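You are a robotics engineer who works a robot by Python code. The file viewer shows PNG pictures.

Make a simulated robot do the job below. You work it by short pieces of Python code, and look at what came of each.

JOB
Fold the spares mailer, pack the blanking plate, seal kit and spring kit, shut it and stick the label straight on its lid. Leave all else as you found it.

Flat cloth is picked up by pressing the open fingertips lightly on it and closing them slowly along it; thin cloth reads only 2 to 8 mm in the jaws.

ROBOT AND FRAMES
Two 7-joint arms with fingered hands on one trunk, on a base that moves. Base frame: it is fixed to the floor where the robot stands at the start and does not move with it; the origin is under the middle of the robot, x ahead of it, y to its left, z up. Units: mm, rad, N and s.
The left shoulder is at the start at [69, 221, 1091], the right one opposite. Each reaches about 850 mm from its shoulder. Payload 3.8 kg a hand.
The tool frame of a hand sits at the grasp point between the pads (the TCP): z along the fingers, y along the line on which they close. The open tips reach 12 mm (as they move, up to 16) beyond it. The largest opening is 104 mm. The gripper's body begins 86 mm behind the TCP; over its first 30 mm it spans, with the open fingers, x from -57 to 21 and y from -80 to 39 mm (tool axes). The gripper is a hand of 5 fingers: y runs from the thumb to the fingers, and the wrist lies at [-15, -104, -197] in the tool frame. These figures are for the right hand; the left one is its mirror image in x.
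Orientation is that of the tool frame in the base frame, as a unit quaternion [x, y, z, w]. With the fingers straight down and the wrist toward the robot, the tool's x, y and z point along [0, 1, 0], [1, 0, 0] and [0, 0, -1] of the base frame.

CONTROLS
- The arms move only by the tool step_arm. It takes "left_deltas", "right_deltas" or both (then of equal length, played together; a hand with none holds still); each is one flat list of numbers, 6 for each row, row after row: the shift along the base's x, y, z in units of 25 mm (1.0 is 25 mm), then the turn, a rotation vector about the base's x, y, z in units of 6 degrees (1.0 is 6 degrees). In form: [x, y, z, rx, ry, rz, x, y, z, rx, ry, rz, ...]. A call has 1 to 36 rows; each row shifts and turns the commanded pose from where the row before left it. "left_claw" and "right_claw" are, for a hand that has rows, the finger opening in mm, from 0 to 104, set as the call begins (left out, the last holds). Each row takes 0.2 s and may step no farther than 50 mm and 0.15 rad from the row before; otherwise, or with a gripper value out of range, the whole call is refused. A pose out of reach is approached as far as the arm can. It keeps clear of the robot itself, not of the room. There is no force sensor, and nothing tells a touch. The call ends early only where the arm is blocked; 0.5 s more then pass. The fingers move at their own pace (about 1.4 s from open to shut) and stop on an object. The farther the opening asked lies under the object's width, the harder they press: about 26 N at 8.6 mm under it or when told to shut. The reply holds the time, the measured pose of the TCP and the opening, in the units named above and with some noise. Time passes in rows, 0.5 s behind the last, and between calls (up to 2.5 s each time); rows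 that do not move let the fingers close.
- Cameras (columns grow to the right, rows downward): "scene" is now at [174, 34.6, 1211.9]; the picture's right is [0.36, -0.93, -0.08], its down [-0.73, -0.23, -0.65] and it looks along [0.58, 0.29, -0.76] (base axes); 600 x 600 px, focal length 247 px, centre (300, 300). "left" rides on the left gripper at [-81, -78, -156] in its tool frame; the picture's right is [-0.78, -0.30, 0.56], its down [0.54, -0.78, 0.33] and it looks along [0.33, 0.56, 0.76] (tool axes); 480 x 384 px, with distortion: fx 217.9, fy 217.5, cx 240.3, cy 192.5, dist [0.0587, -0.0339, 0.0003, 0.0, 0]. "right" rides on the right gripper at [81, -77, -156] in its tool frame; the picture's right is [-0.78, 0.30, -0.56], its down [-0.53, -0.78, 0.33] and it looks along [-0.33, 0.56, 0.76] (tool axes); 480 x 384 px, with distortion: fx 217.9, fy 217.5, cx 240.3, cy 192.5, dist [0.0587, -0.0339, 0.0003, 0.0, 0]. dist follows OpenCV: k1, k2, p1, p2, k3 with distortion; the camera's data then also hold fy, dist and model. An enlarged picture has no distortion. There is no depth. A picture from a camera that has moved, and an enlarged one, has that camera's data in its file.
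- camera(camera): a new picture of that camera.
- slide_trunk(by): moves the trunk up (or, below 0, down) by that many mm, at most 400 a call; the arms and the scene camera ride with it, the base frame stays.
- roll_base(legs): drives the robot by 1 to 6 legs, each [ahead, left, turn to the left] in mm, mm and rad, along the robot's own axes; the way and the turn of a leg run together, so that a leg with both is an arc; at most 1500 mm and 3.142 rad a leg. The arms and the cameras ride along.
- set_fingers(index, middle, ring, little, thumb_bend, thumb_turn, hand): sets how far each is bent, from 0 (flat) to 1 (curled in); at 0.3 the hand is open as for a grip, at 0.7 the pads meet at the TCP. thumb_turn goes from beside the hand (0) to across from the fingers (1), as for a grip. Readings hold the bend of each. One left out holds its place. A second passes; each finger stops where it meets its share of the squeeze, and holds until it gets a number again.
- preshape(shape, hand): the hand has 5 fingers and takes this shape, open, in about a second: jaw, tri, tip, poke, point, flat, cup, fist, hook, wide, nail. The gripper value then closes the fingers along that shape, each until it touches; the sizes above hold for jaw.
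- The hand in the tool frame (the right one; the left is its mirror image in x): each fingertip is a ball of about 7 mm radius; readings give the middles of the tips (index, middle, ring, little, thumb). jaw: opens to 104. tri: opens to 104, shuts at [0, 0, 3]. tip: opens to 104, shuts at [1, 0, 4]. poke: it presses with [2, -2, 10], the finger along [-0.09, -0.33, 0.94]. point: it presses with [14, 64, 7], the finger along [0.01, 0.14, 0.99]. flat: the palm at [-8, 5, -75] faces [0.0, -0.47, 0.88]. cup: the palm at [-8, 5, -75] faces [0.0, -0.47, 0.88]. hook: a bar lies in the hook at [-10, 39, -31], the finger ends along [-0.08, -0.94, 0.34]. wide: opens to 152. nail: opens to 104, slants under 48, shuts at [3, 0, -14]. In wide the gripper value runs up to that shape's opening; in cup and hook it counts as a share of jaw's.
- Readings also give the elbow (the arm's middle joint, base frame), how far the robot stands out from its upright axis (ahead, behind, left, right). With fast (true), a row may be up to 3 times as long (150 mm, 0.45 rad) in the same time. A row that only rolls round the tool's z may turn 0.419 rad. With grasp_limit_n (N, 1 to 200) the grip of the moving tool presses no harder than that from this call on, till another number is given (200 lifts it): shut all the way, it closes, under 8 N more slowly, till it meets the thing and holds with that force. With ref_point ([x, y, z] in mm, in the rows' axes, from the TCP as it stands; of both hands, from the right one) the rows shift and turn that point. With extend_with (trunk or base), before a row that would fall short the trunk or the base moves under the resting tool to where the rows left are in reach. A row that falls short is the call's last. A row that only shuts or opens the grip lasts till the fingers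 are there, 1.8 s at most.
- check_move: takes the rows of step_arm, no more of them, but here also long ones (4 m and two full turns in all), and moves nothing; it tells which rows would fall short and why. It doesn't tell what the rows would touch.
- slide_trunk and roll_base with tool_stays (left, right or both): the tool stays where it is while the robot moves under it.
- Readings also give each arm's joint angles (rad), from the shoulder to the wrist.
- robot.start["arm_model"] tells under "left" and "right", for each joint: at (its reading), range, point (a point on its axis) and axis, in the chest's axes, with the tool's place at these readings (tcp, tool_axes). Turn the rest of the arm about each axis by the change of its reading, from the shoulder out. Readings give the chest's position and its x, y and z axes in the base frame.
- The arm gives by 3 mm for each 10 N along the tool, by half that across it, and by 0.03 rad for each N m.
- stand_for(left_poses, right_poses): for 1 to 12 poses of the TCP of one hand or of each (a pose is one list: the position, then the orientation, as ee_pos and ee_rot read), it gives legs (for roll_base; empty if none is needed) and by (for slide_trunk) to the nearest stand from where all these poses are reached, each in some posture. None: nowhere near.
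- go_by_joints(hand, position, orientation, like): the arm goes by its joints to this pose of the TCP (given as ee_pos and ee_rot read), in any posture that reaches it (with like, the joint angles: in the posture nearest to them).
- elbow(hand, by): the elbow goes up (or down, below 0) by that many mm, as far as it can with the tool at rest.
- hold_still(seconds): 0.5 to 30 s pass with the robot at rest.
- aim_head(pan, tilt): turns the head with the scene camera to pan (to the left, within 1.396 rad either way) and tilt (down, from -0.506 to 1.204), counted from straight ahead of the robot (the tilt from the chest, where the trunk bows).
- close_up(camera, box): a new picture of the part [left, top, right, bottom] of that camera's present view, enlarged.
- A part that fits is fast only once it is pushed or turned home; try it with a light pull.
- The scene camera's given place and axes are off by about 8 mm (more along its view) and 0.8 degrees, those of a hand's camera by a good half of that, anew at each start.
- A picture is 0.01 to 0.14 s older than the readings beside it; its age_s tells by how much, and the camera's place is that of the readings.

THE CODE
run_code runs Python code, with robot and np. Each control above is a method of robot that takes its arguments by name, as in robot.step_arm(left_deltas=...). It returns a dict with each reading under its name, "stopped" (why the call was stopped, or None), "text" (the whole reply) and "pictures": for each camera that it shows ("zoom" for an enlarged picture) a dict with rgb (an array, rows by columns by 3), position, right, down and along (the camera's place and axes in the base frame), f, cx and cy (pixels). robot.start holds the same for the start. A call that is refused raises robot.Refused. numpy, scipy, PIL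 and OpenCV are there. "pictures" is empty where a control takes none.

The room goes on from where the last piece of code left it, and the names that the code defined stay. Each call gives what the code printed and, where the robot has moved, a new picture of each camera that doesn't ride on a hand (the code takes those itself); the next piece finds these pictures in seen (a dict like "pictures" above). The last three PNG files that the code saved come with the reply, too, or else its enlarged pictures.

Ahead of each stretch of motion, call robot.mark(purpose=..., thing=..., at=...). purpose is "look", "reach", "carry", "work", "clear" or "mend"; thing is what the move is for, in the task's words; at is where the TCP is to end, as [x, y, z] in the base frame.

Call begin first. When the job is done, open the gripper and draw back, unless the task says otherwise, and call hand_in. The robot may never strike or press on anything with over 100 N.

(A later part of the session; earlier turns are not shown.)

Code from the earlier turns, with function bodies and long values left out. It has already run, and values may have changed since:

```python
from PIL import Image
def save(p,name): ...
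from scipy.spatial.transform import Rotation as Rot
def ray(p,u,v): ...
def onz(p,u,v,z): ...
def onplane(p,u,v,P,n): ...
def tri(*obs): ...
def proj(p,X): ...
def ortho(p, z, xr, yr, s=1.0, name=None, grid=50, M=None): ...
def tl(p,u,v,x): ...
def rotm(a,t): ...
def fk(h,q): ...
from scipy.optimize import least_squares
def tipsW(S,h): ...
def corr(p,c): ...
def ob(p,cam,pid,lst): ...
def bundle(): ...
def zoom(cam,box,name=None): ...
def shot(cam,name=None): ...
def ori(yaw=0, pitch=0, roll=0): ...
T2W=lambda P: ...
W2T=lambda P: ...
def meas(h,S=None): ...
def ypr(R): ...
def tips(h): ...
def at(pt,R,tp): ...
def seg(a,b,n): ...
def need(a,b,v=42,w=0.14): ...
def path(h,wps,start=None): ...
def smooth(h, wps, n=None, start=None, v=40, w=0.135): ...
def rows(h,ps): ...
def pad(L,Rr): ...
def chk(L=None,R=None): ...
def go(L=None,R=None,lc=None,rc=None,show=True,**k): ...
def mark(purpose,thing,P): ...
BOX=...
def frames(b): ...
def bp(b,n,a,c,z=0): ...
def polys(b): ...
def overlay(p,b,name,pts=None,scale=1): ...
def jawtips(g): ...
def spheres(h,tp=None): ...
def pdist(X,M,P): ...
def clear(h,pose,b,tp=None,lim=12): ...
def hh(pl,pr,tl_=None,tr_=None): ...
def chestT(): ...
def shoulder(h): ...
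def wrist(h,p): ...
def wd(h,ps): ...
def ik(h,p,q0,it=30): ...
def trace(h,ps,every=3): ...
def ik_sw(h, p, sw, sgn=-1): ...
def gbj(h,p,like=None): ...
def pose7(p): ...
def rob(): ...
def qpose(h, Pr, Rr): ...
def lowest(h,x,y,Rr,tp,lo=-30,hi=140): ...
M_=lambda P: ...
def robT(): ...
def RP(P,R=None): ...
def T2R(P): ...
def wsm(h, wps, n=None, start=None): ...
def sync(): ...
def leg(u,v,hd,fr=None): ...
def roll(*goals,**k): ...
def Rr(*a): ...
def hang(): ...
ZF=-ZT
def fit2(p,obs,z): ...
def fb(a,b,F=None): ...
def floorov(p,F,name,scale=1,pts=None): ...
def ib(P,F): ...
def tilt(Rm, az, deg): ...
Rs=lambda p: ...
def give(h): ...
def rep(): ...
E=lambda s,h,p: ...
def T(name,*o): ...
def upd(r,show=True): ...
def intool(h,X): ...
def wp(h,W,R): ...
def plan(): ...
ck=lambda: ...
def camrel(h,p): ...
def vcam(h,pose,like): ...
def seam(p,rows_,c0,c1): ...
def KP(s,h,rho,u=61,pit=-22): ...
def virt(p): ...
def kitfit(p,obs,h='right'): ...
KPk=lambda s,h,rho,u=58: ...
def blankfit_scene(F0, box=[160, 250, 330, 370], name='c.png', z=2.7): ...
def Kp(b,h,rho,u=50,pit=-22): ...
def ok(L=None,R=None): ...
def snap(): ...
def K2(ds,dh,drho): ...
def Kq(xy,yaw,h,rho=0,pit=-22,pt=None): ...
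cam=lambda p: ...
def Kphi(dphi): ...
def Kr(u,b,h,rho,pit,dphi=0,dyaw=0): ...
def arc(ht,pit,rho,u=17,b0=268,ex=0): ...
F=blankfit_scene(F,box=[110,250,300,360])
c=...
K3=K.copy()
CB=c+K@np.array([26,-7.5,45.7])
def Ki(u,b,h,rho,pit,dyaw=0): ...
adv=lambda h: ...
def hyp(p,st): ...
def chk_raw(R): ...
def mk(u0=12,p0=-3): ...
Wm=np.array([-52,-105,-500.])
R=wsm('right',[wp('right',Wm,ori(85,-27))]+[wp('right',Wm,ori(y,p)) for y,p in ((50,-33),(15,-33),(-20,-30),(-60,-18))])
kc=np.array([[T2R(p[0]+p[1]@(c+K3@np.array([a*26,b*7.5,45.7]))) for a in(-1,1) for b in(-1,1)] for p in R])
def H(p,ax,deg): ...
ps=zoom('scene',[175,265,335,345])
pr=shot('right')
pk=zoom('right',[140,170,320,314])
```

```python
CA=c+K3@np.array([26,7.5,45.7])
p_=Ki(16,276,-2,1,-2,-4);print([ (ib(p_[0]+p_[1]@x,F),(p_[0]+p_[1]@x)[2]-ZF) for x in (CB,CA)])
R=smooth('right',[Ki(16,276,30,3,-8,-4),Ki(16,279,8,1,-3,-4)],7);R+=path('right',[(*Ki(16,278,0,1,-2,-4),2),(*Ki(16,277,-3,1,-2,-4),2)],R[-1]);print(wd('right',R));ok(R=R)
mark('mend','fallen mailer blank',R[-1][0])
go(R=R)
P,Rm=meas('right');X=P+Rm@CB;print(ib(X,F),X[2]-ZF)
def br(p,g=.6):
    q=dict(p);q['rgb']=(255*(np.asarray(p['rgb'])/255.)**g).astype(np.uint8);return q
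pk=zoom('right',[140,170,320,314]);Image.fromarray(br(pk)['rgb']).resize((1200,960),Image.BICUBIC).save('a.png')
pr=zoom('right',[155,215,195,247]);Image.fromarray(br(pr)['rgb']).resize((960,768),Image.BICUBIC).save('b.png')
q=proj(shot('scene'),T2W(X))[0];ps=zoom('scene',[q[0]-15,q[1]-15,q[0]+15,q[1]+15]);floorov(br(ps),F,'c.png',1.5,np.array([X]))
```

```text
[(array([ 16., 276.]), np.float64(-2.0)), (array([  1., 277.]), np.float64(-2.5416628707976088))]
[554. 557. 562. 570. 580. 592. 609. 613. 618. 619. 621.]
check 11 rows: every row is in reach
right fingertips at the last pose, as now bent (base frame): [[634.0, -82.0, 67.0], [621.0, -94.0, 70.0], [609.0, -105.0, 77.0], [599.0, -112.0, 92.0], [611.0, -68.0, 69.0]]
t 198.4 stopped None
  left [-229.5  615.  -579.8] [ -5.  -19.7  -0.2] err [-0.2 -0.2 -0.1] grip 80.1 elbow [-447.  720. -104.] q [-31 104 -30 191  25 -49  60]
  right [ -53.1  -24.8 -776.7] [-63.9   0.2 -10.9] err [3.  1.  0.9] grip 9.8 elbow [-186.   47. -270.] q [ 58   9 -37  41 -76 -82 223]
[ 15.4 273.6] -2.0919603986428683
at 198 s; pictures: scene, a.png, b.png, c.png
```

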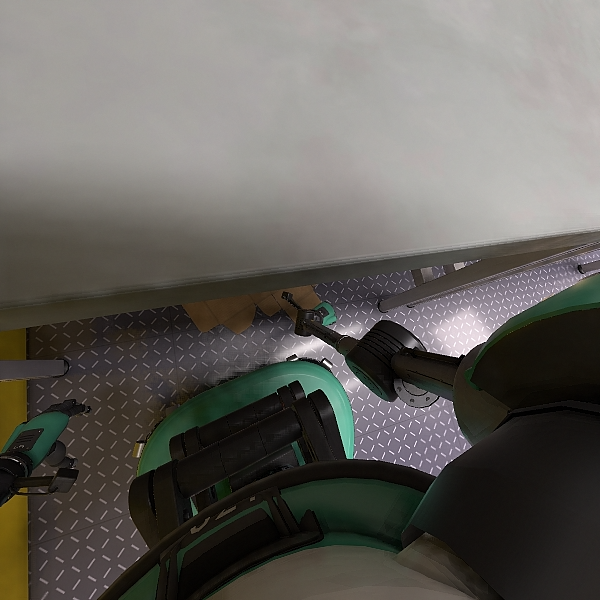

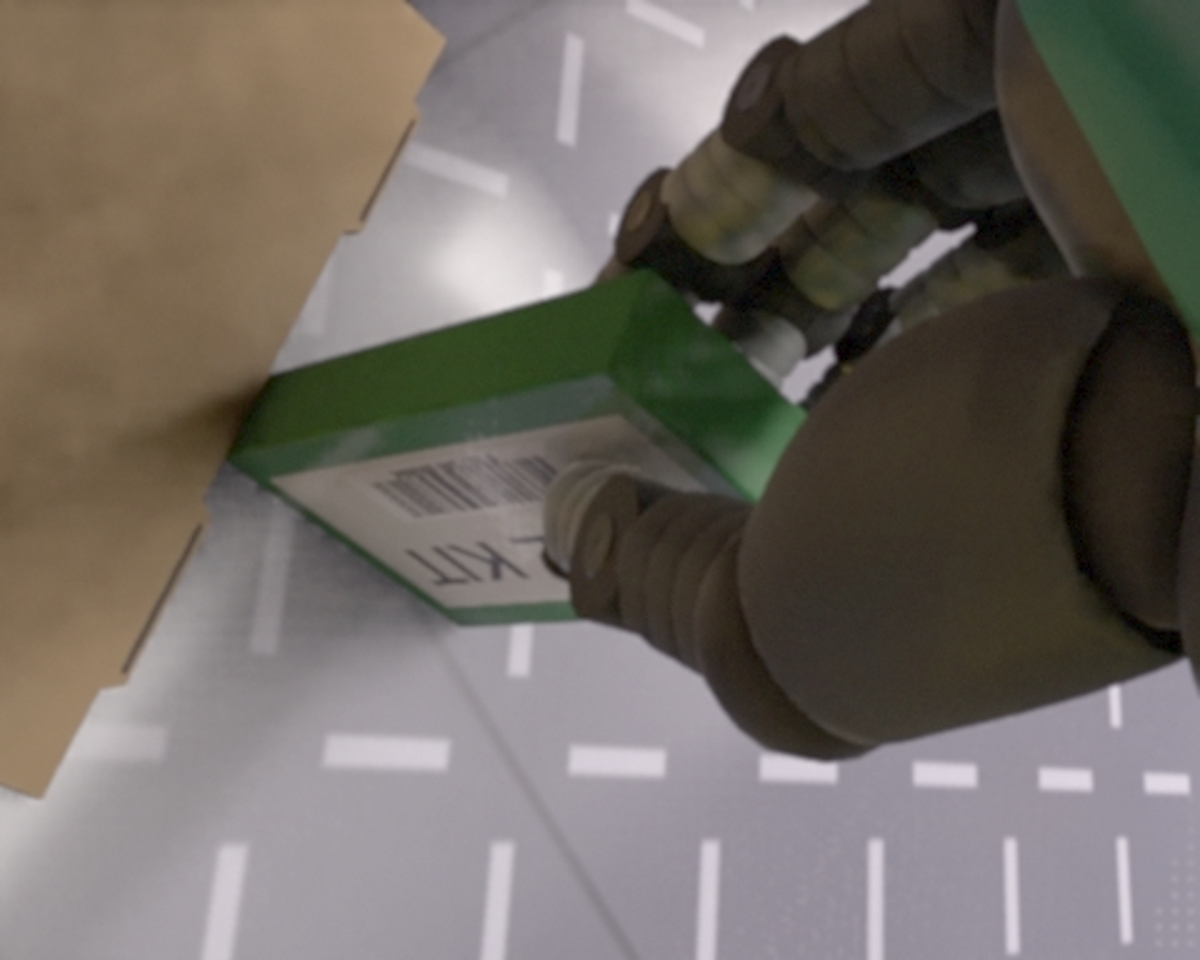

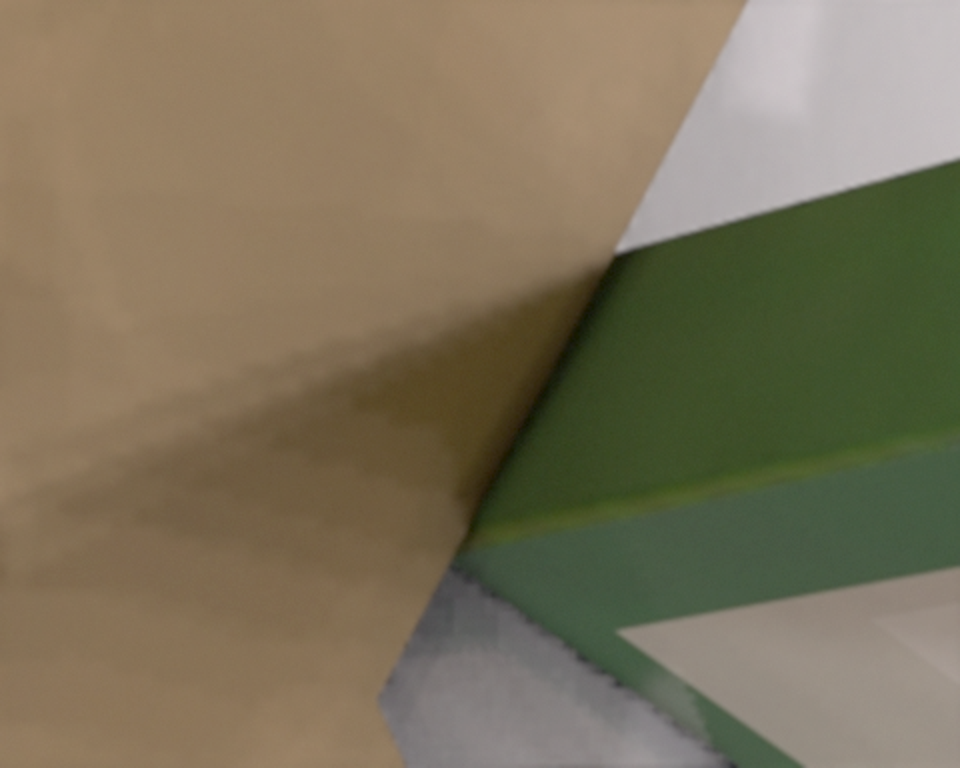

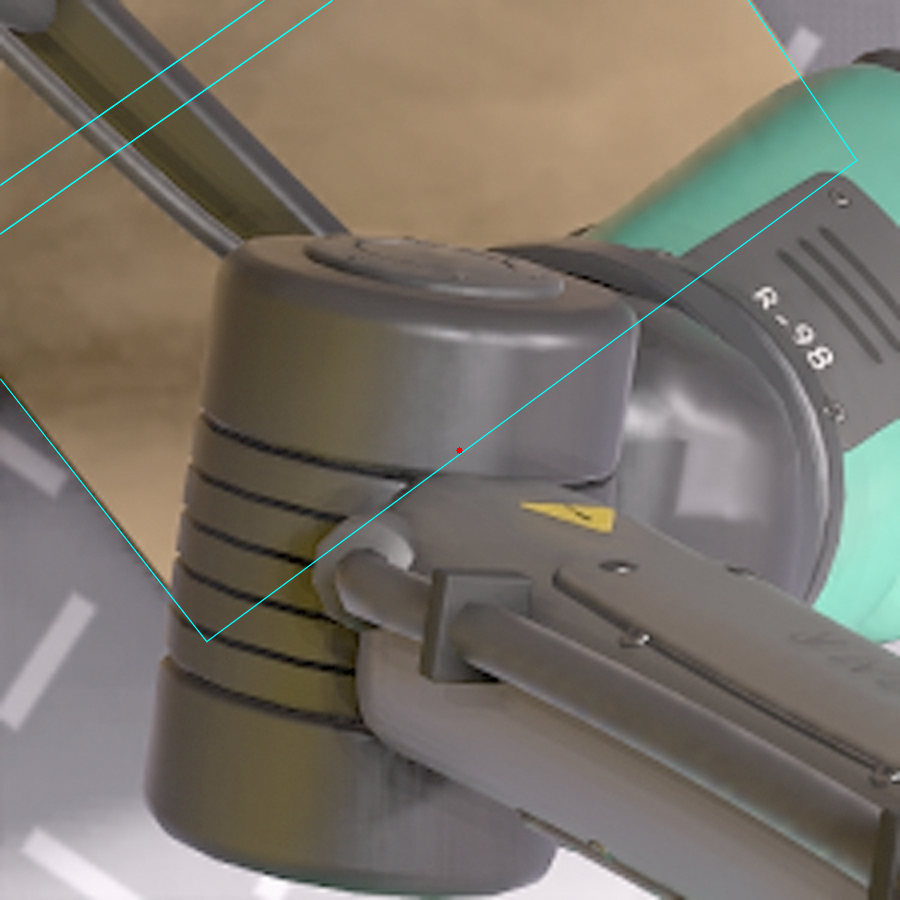

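```python
def Kw(h,p,r,ex=0): return Ki(16,273-adv(h)-ex,h-2,r,p,-4)
R=path('right',[(*Kw(-.5,-2,4),2),(*Kw(3,-6,7),2),(*Kw(7,-13,9,.3),2),(*Kw(11,-19,11,.6),1),(*Kw(16,-25,14,1),1)]);print(wd('right',R));ok(R=R)
mark('mend','fallen mailer blank',R[-1][0])
go(R=R)
P,Rm=meas('right');X=P+Rm@CB;print(ib(X,F),X[2]-ZF)
pk=zoom('right',[140,170,320,314]);Image.fromarray(br(pk)['rgb']).resize((1200,960),Image.BICUBIC).save('a.png')
pr=zoom('right',[155,215,195,247]);Image.fromarray(br(pr)['rgb']).resize((960,768),Image.BICUBIC).save('b.png')
ps=zoom('scene',[260,280,330,350]);floorov(br(ps),F,'c.png',1.5,np.array([X]))
```

```text
[620. 619. 613. 609. 605. 602. 601. 605.]
check 8 rows: every row is in reach
right fingertips at the last pose, as now bent (base frame): [[646.0, -106.0, 65.0], [633.0, -119.0, 64.0], [624.0, -132.0, 66.0], [615.0, -146.0, 77.0], [624.0, -96.0, 74.0]]
t 200.4 stopped None
  left [-229.4  614.9 -579.7] [ -5.  -19.7  -0.2] err [-0.  -0.3  0. ] grip 80.1 elbow [-447.  720. -104.] q [-31 104 -30 191  25 -49  60]
  right [ -51.4  -55.8 -775.1] [-58.1 -21.4   5. ] err [ 1.  -0.2  1.8] grip 10.2 elbow [-226.  -39. -258.] q [ 38  36 -35  70   1 -36 165]
[ 14.7 269.5] 15.475274144281002
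at 200 s; pictures: scene, a.png, b.png, c.png
```

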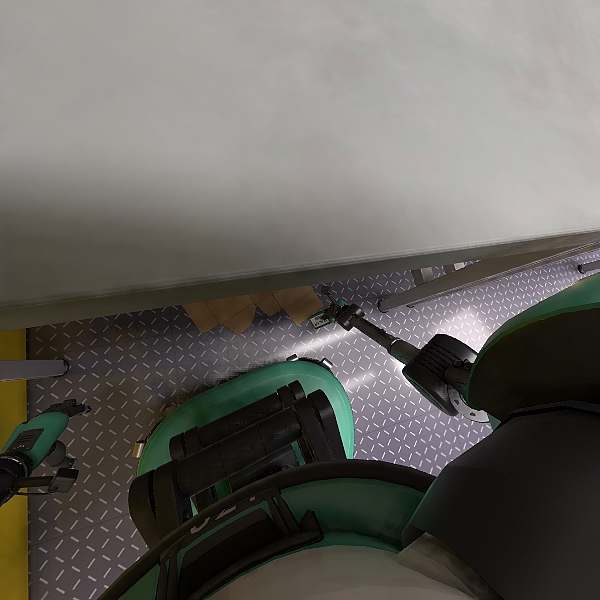

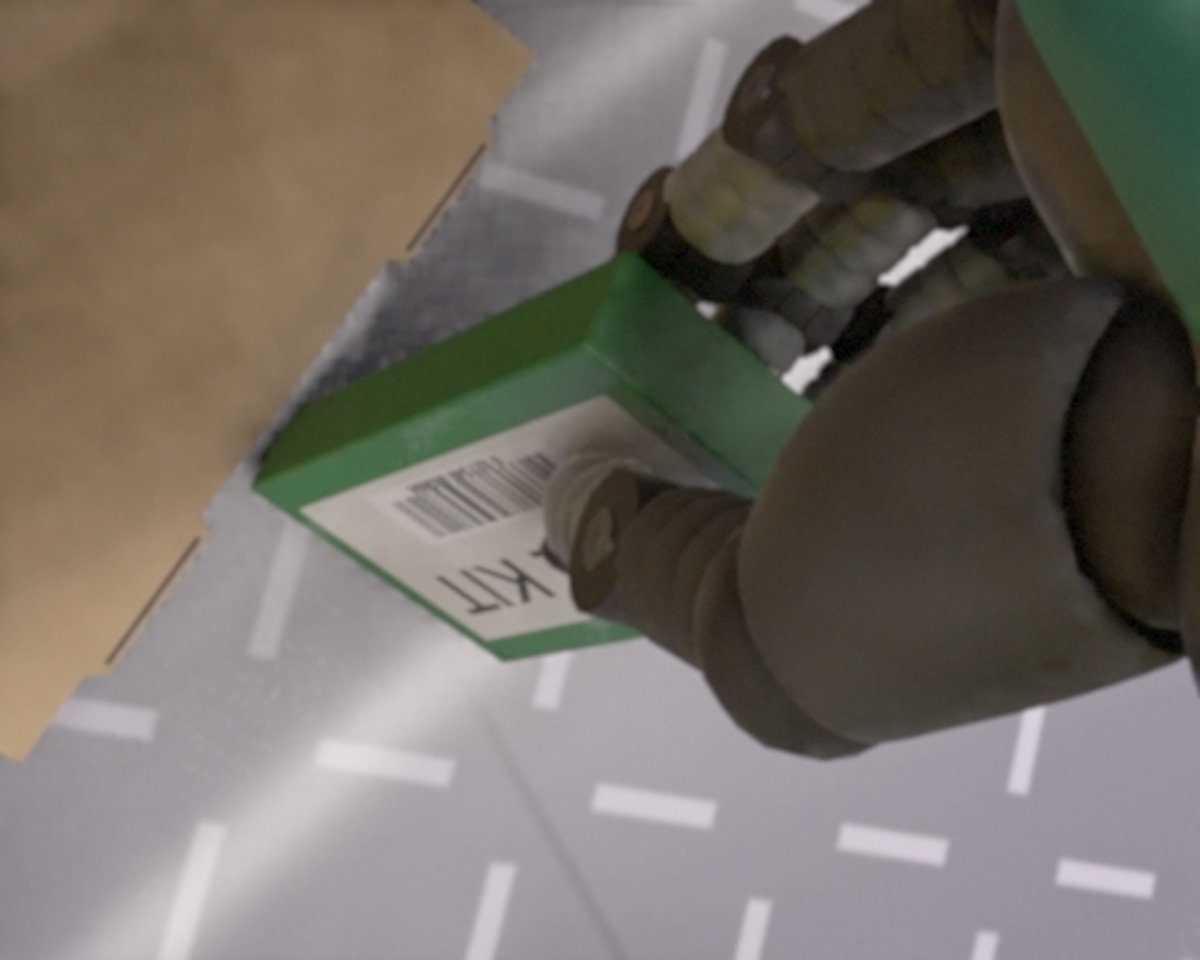

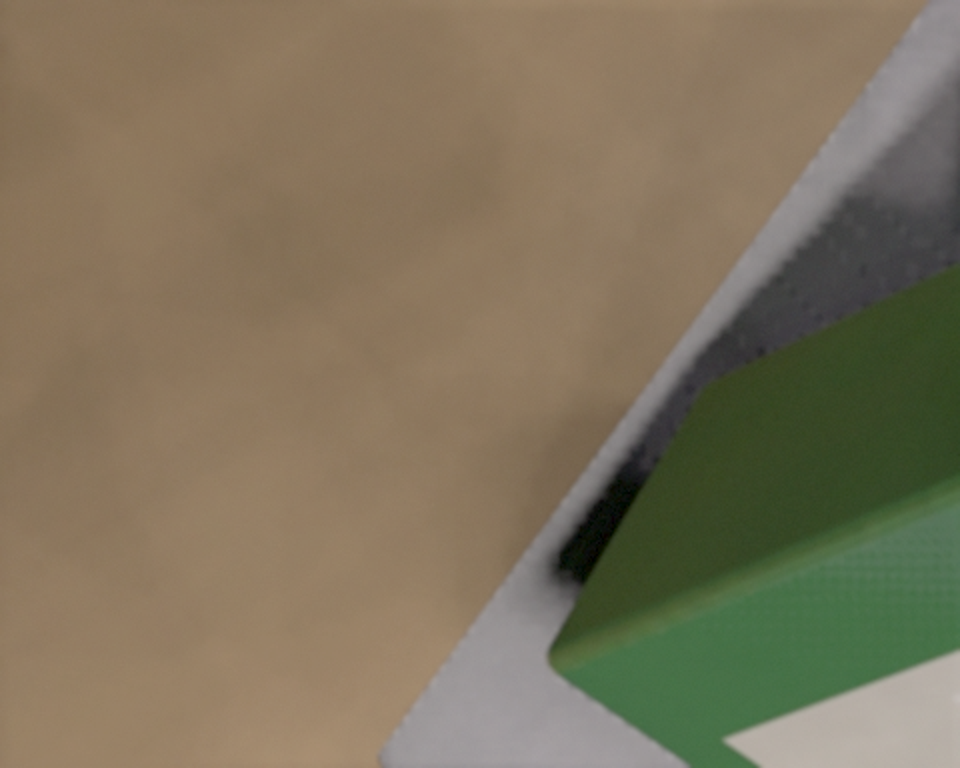

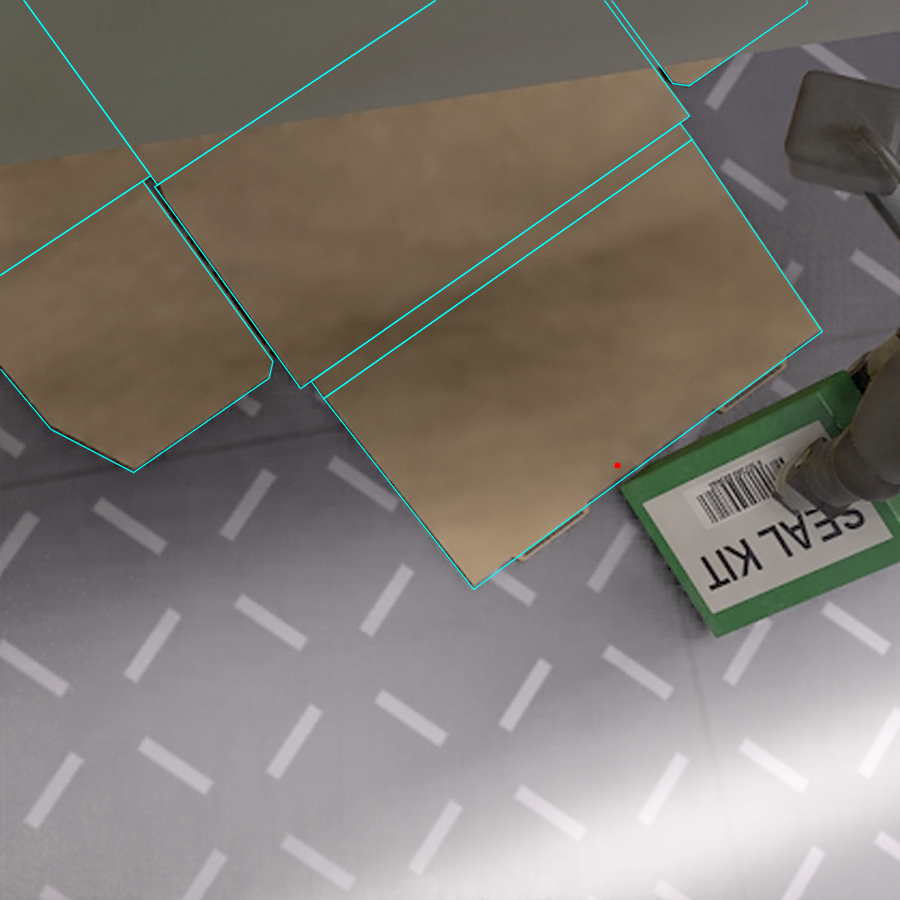

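```python
R=path('right',[(*Ki(16,273,16,10,-12,-4),3)]);ok(R=R);go(R=R)
pk=zoom('right',[140,170,320,314]);Image.fromarray(br(pk)['rgb']).resize((1200,960),Image.BICUBIC).save('a.png')
P,Rm=meas('right');X=P+Rm@CB
q=proj(shot('scene'),T2W(X))[0];ps=zoom('scene',[q[0]-15,q[1]-15,q[0]+15,q[1]+15]);floorov(br(ps),F,'c.png',1.5,np.array([X]))
```

```text
check 3 rows: every row is in reach
right fingertips at the last pose, as now bent (base frame): [[637.0, -96.0, 78.0], [625.0, -108.0, 78.0], [613.0, -119.0, 83.0], [603.0, -131.0, 95.0], [614.0, -83.0, 83.0]]
t 201.9 stopped None
  left [-229.4  615.  -579.6] [ -5.  -19.7  -0.2] err [ 0.  -0.2  0.1] grip 80.1 elbow [-447.  720. -104.] q [-31 104 -30 191  25 -49  60]
  right [ -56.6  -39.9 -766.3] [-62.1  -9.7  -0.9] err [ 1.1  1.  -0.8] grip 9.9 elbow [-256.   -7. -263.] q [ 30  22 -22  84 -56 -63 199]
at 202 s; pictures: scene, a.png, c.png
```

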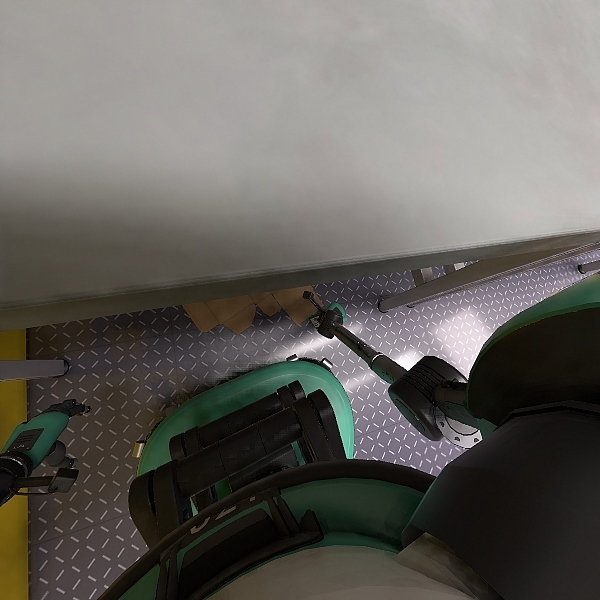

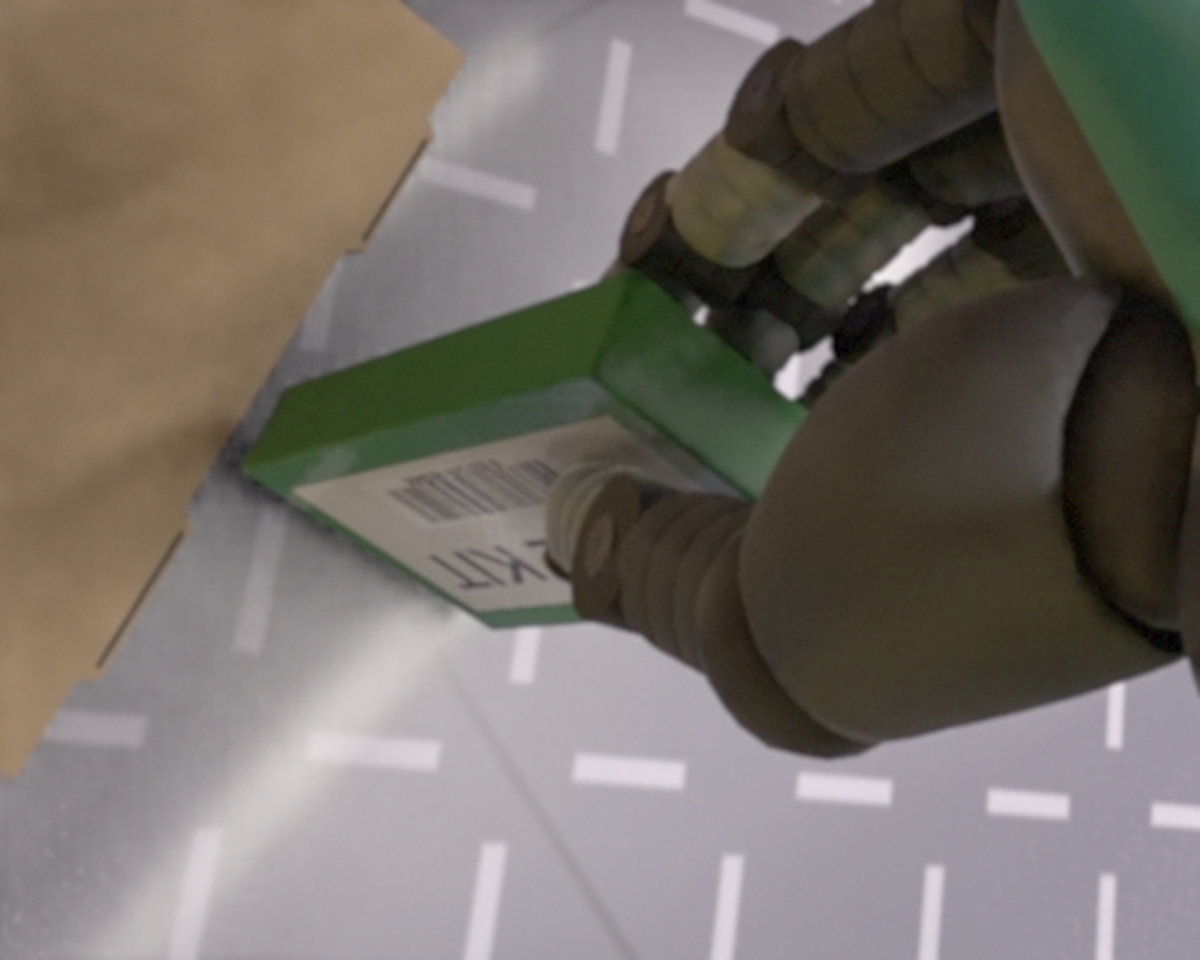

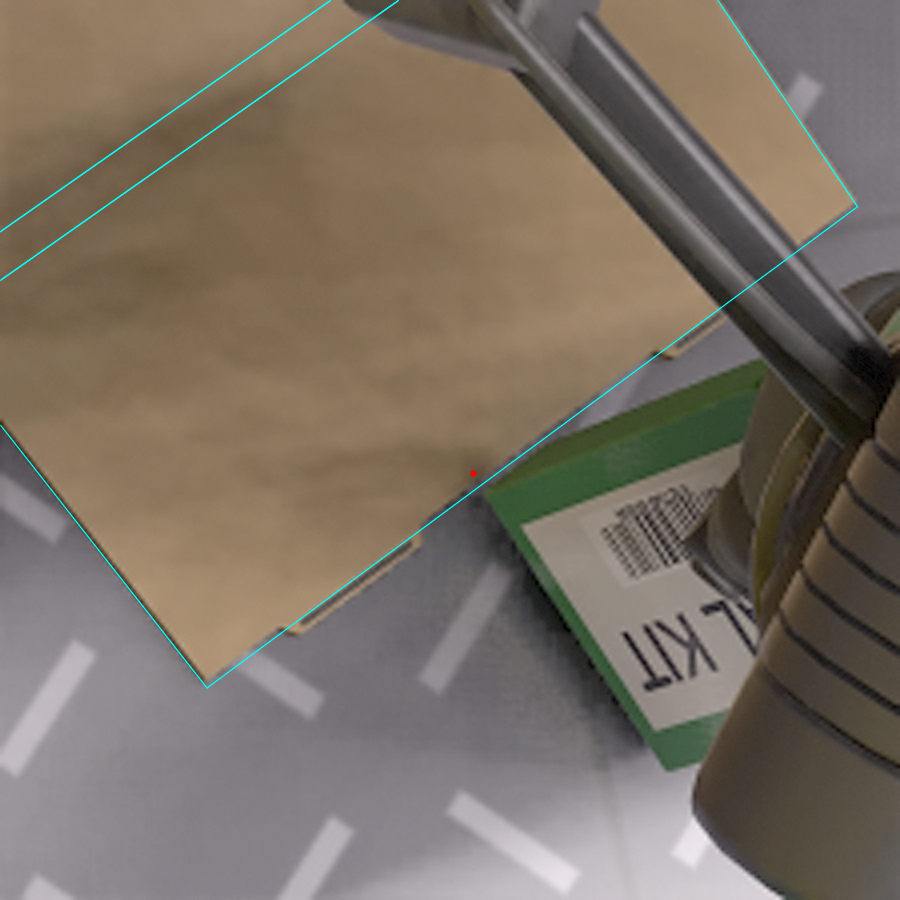

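```python
def kitfit2(obs,h='right'):
    P,R_=meas(h)
    def res(x):
        K_=Rot.from_rotvec(x[3:6]).as_matrix();out=[]
        for p,(a,b,c_),u,v,w in obs:
            X=x[:3]+K_@(np.array([a,b,c_])*x[6:9]/2);out+=list((proj(p,T2W(P+R_@X))[0]-[u,v])*w)
        c0=x[:3]+K_@np.array([0,0,-29.]);return np.r_[out,(c0[1]+.5)*.7,(x[6:9]-[52,15,91.5])*1.]
    s=least_squares(res,[-5,0,32,0,0,0,52,15,91.5]);print('kit',s.x[:3],np.degrees(s.x[3:6]),s.x[6:],s.fun.round(1));return s.x[:3],Rot.from_rotvec(s.x[3:6]).as_matrix(),s.x[6:]
c,K3,D3=kitfit2([(pk,(1,-1,1),243/2.5,468/2.5,1),(pk,(1,-1,-1),595/2.5,375/2.5,1),(pk,(1,1,-1),633/2.5,270/2.5,1),(pk,(1,1,1),287/2.5,389/2.5,1),(pk,(-1,-1,1),494/2.5,630/2.5,1),(ps,(1,-1,1),484/1.5,493/1.5,.4),(ps,(-1,-1,1),668/1.5,773/1.5,.4)])
P,Rm=meas('right')
for a,b in [(1,-1),(1,1),(-1,-1),(-1,1)]:
    X=P+Rm@(c+K3@(np.array([a,b,1])*D3/2));print(a,b,ib(X,F),X[2]-ZF)
for uv in [(265,407),(200,492)]: print('edge r',ib(W2T(onz(pk,uv[0]/2.5,uv[1]/2.5,2.7)),F))
for uv in [(560,418),(250,652)]: print('edge s',ib(W2T(onz(ps,uv[0]/1.5,uv[1]/1.5,2.7)),F))
```

```text
kit [-3.6 -2.3 30.3] [0.9 7.  2.9] [53.7 14.9 91. ] [ 0.   0.2 -0.9 -0.4  1.1  0.2  0.   0.2 -0.1 -0.6  0.1  0.9 -0.4 -0.5 -1.   1.7 -0.1 -0.5]
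1 -1 [ 16.6 275.5] 13.167245652823226
1 1 [  2.  275.5] 10.421511494492847
-1 -1 [ 17.4 329. ] 8.100607468275484
-1 1 [  2.8 329. ] 5.354873309944992
edge r [  4.9 275.5]
edge r [ 21.8 273.8]
edge s [ -5.1 272.9]
edge s [ 60.9 273.5]
at 202 s; pictures: none, as the robot has not moved
```

```python
g_=np.array([-7,0,2.]);Ry=rotm([0,1,0],np.radians(-2.7));KD=Ry@K3;cD=g_+Ry@(c-g_)
VD={k:cD+KD@(np.array(v)*D3/2) for k,v in dict(B=(1,-1,1),A=(1,1,1),rB=(-1,-1,1),rA=(-1,1,1)).items()}
def Kd(b,h,rho,pit,u=16,dyaw=-3):
    Rk_=tilt(ori(F[2]-180+dyaw,pit),F[2]-90,rho);return at([*fb(u,b,F),ZF+h],Rk_@KD.T,VD['B'])
SCH=[(0,-1,-1),(3,-2,-1),(6,-9,-.5),(9.5,-17,1),(13.5,-23,4),(18,-26,8)]
RL=[Kd(273.2-adv(h)-.05*h,h,r,p) for h,p,r in SCH]
for p_ in RL: print({k:round((p_[0]+p_[1]@v)[2]-ZF,1) for k,v in VD.items()},wd('right',[p_]))
R=path('right',[(*Kd(285,5,-2,-3),3),(*Kd(283,1,-2,-1),2),(*Kd(279,0,-1.5,-1),2),(*Kd(274.5,-.5,-1,-1),3)]);print(wd('right',R));ok(R=R+RL)
mark('mend','fallen mailer blank',R[-1][0])
go(R=R)
P,Rm=meas('right');X=P+Rm@VD['B'];print(ib(X,F),X[2]-ZF)
pk2=zoom('right',[140,170,320,314]);Image.fromarray(br(pk2)['rgb']).resize((1200,960),Image.BICUBIC).save('a.png')
pr=zoom('right',[165,218,205,250]);Image.fromarray(br(pr)['rgb']).resize((960,768),Image.BICUBIC).save('b.png')
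```

```text
{'B': np.float64(0.0), 'A': np.float64(-0.2), 'rB': np.float64(0.9), 'rA': np.float64(0.7)} [612.]
{'B': np.float64(3.0), 'A': np.float64(2.5), 'rB': np.float64(3.9), 'rA': np.float64(3.4)} [608.]
{'B': np.float64(6.0), 'A': np.float64(3.7), 'rB': np.float64(6.5), 'rA': np.float64(4.2)} [600.]
{'B': np.float64(9.5), 'A': np.float64(5.1), 'rB': np.float64(8.6), 'rA': np.float64(4.2)} [598.]
{'B': np.float64(13.5), 'A': np.float64(7.7), 'rB': np.float64(9.8), 'rA': np.float64(3.9)} [600.]
{'B': np.float64(18.0), 'A': np.float64(11.5), 'rB': np.float64(10.5), 'rA': np.float64(4.0)} [602.]
[594. 598. 603. 607. 610. 611. 611. 612. 612. 612.]
check 16 rows: every row is in reach
right fingertips at the last pose, as now bent (base frame): [[650.0, -105.0, 70.0], [638.0, -117.0, 69.0], [628.0, -129.0, 71.0], [617.0, -143.0, 81.0], [628.0, -95.0, 81.0]]
t 204.3 stopped None
  left [-229.5  615.  -579.7] [ -5.  -19.7  -0.2] err [-0.1 -0.2  0. ] grip 80.1 elbow [-447.  720. -104.] q [-31 104 -30 191  25 -49  60]
  right [ -54.2  -24.3 -775.3] [-65.4   0.1  -5.3] err [-0.2  0.5 -1. ] grip 9.9 elbow [-215.   39. -271.] q [ 48  10 -28  56 -85 -79 228]
[ 15.9 274.6] -1.5732198747056145
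at 204 s; pictures: scene, a.png, b.png
```

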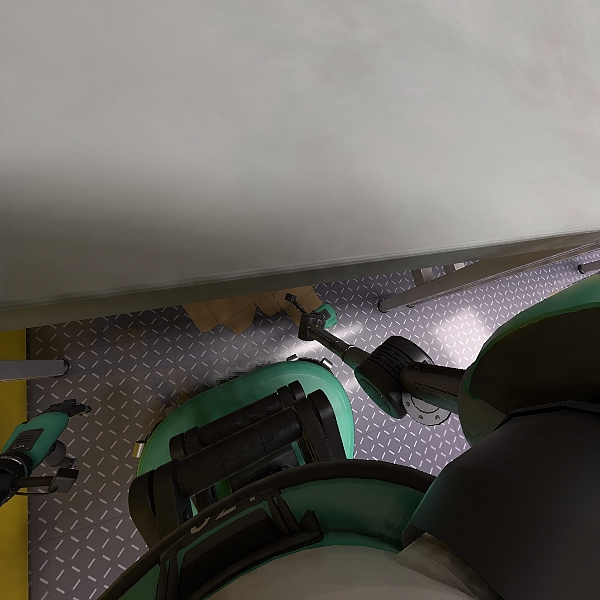

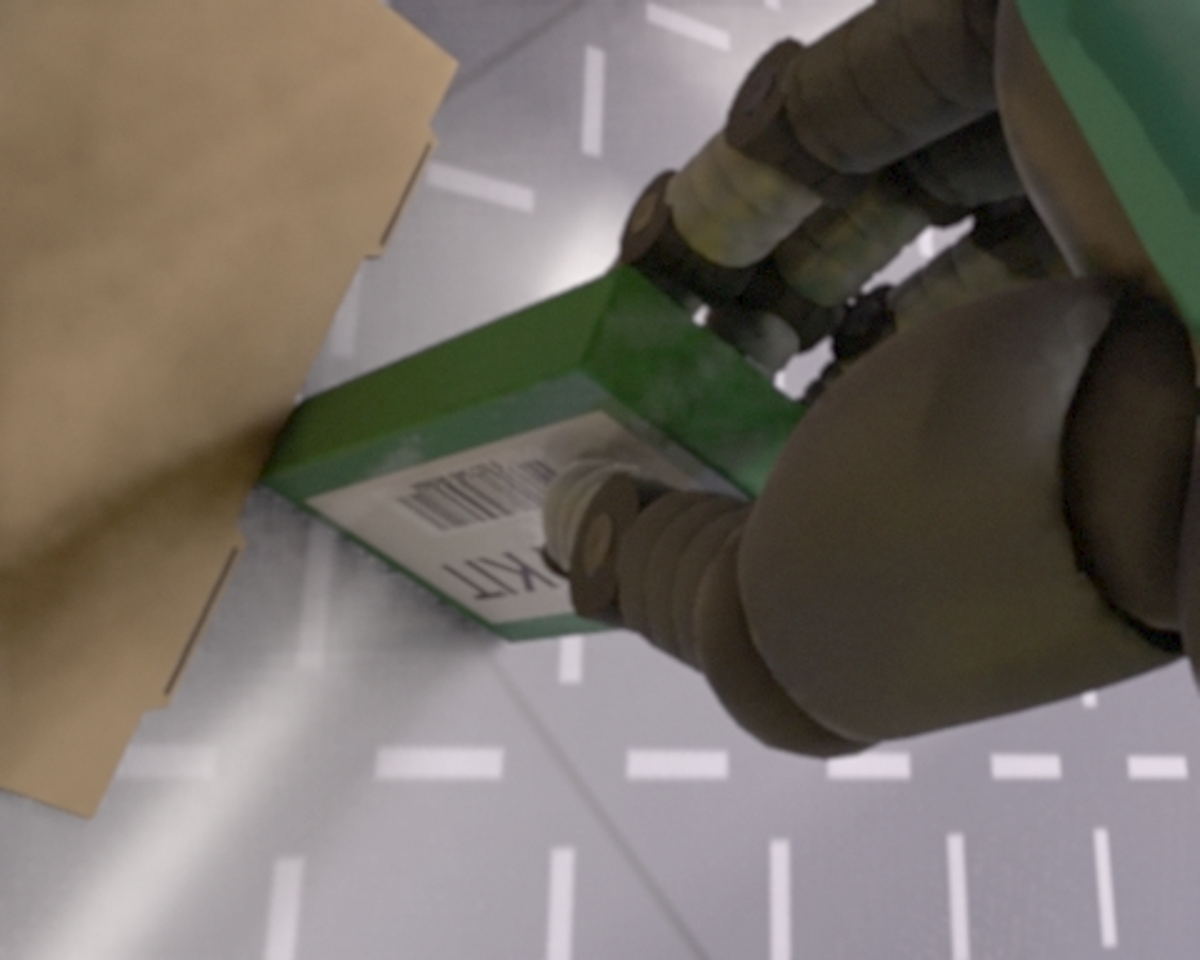

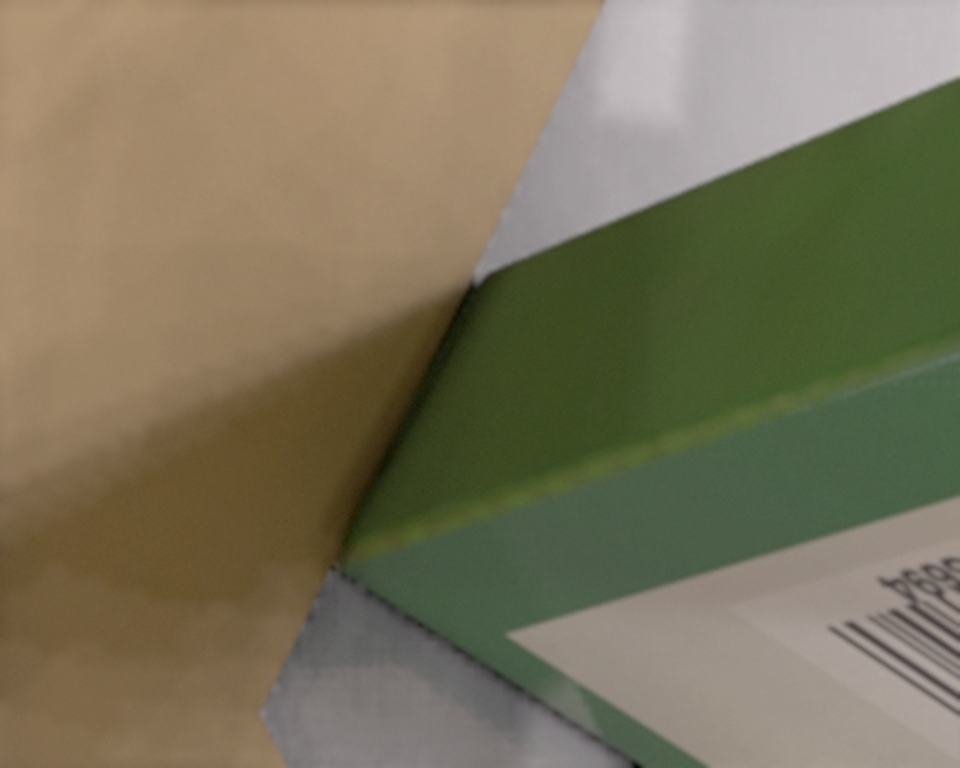

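```python
R=path('right',[(*Kd(274,-2.7,-1,-1),2)]);ok(R=R);go(R=R)
P,Rm=meas('right');X=P+Rm@VD['B'];print(ib(X,F),X[2]-ZF)
pk2=zoom('right',[140,170,320,314]);Image.fromarray(br(pk2)['rgb']).resize((1200,960),Image.BICUBIC).save('a.png')
pr=zoom('right',[165,218,205,250]);Image.fromarray(br(pr)['rgb']).resize((960,768),Image.BICUBIC).save('b.png')
```

```text
check 2 rows: every row is in reach
right fingertips at the last pose, as now bent (base frame): [[635.0, -80.0, 68.0], [623.0, -92.0, 70.0], [611.0, -102.0, 75.0], [599.0, -111.0, 89.0], [614.0, -66.0, 70.0]]
t 205.2 stopped None
  left [-229.6  615.1 -579.9] [ -5.  -19.7  -0.2] err [-0.3 -0.1 -0.2] grip 80.1 elbow [-447.  720. -104.] q [-31 104 -30 191  25 -49  60]
  right [ -54.2  -23.8 -775.1] [-65.4   0.1  -5.2] err [-0.7  0.8  1.4] grip 10.6 elbow [-209.   39. -272.] q [ 49   9 -29  52 -86 -78 230]
[ 16.4 274.3] -1.345073692346432
at 205 s; pictures: scene, a.png, b.png
```

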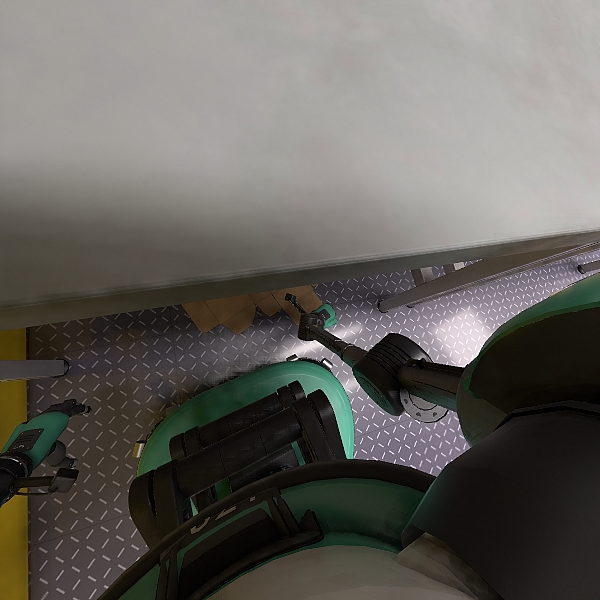

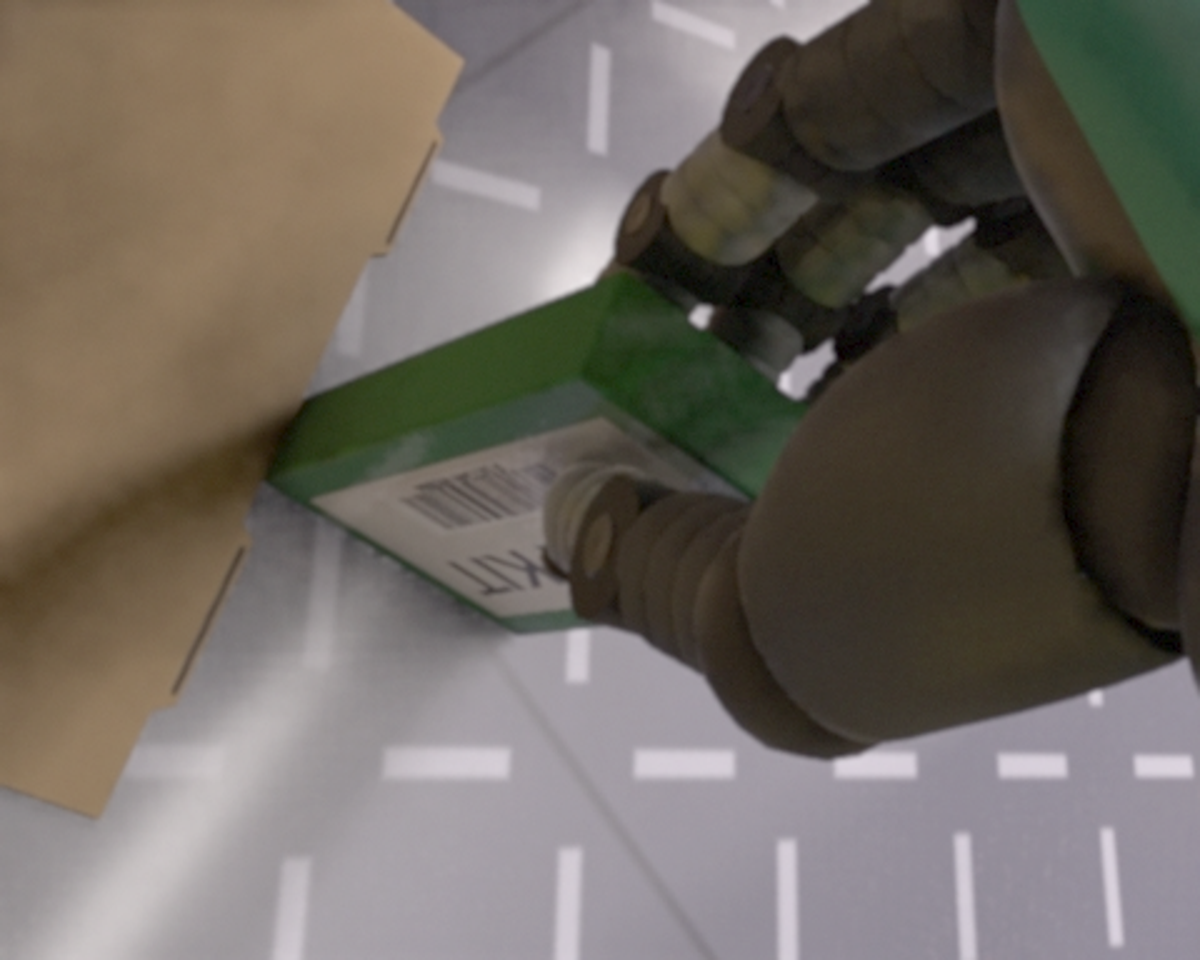

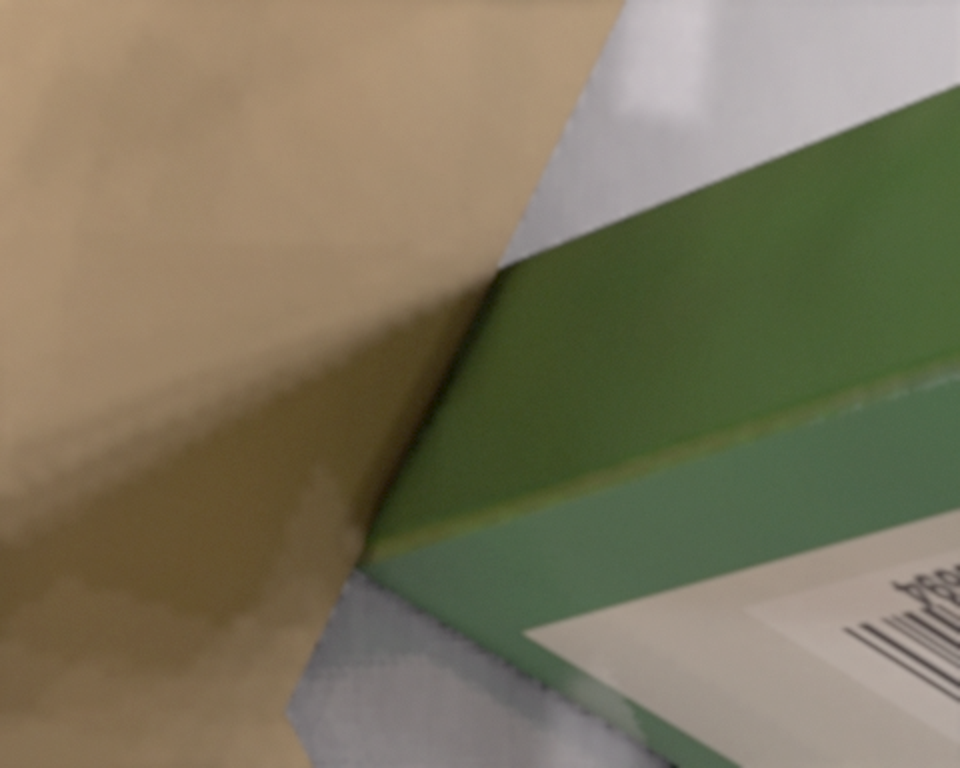

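```python
R=path('right',[(*RL[0],1),(*RL[1],1),(*RL[2],2),(*RL[3],2),(*RL[4],1),(*RL[5],1)]);ok(R=R)
mark('mend','fallen mailer blank',R[-1][0])
go(R=R)
P,Rm=meas('right');X=P+Rm@VD['B'];print(ib(X,F),X[2]-ZF)
pk=zoom('right',[140,170,320,314]);Image.fromarray(br(pk)['rgb']).resize((1200,960),Image.BICUBIC).save('a.png')
pr=zoom('right',[165,218,205,250]);Image.fromarray(br(pr)['rgb']).resize((960,768),Image.BICUBIC).save('b.png')
ps=zoom('scene',[260,280,330,350]);floorov(br(ps),F,'c.png',1.5,np.array([X]))
```

```text
check 8 rows: every row is in reach
right fingertips at the last pose, as now bent (base frame): [[650.0, -105.0, 71.0], [638.0, -117.0, 69.0], [626.0, -129.0, 71.0], [617.0, -143.0, 81.0], [629.0, -94.0, 81.0]]
t 207.4 stopped None
  left [-229.5  615.  -579.7] [ -5.  -19.7  -0.2] err [-0.1 -0.2  0. ] grip 80.1 elbow [-447.  720. -104.] q [-31 104 -30 191  25 -49  60]
  right [ -47.   -53.8 -771.3] [-61.2 -25.1   6. ] err [ 0.6  2.  -0.1] grip 10.6 elbow [-233.  -32. -256.] q [ 36  33 -19  72  21 -38 138]
[ 17.7 268.8] 18.004143708150878
at 207 s; pictures: scene, a.png, b.png, c.png
```

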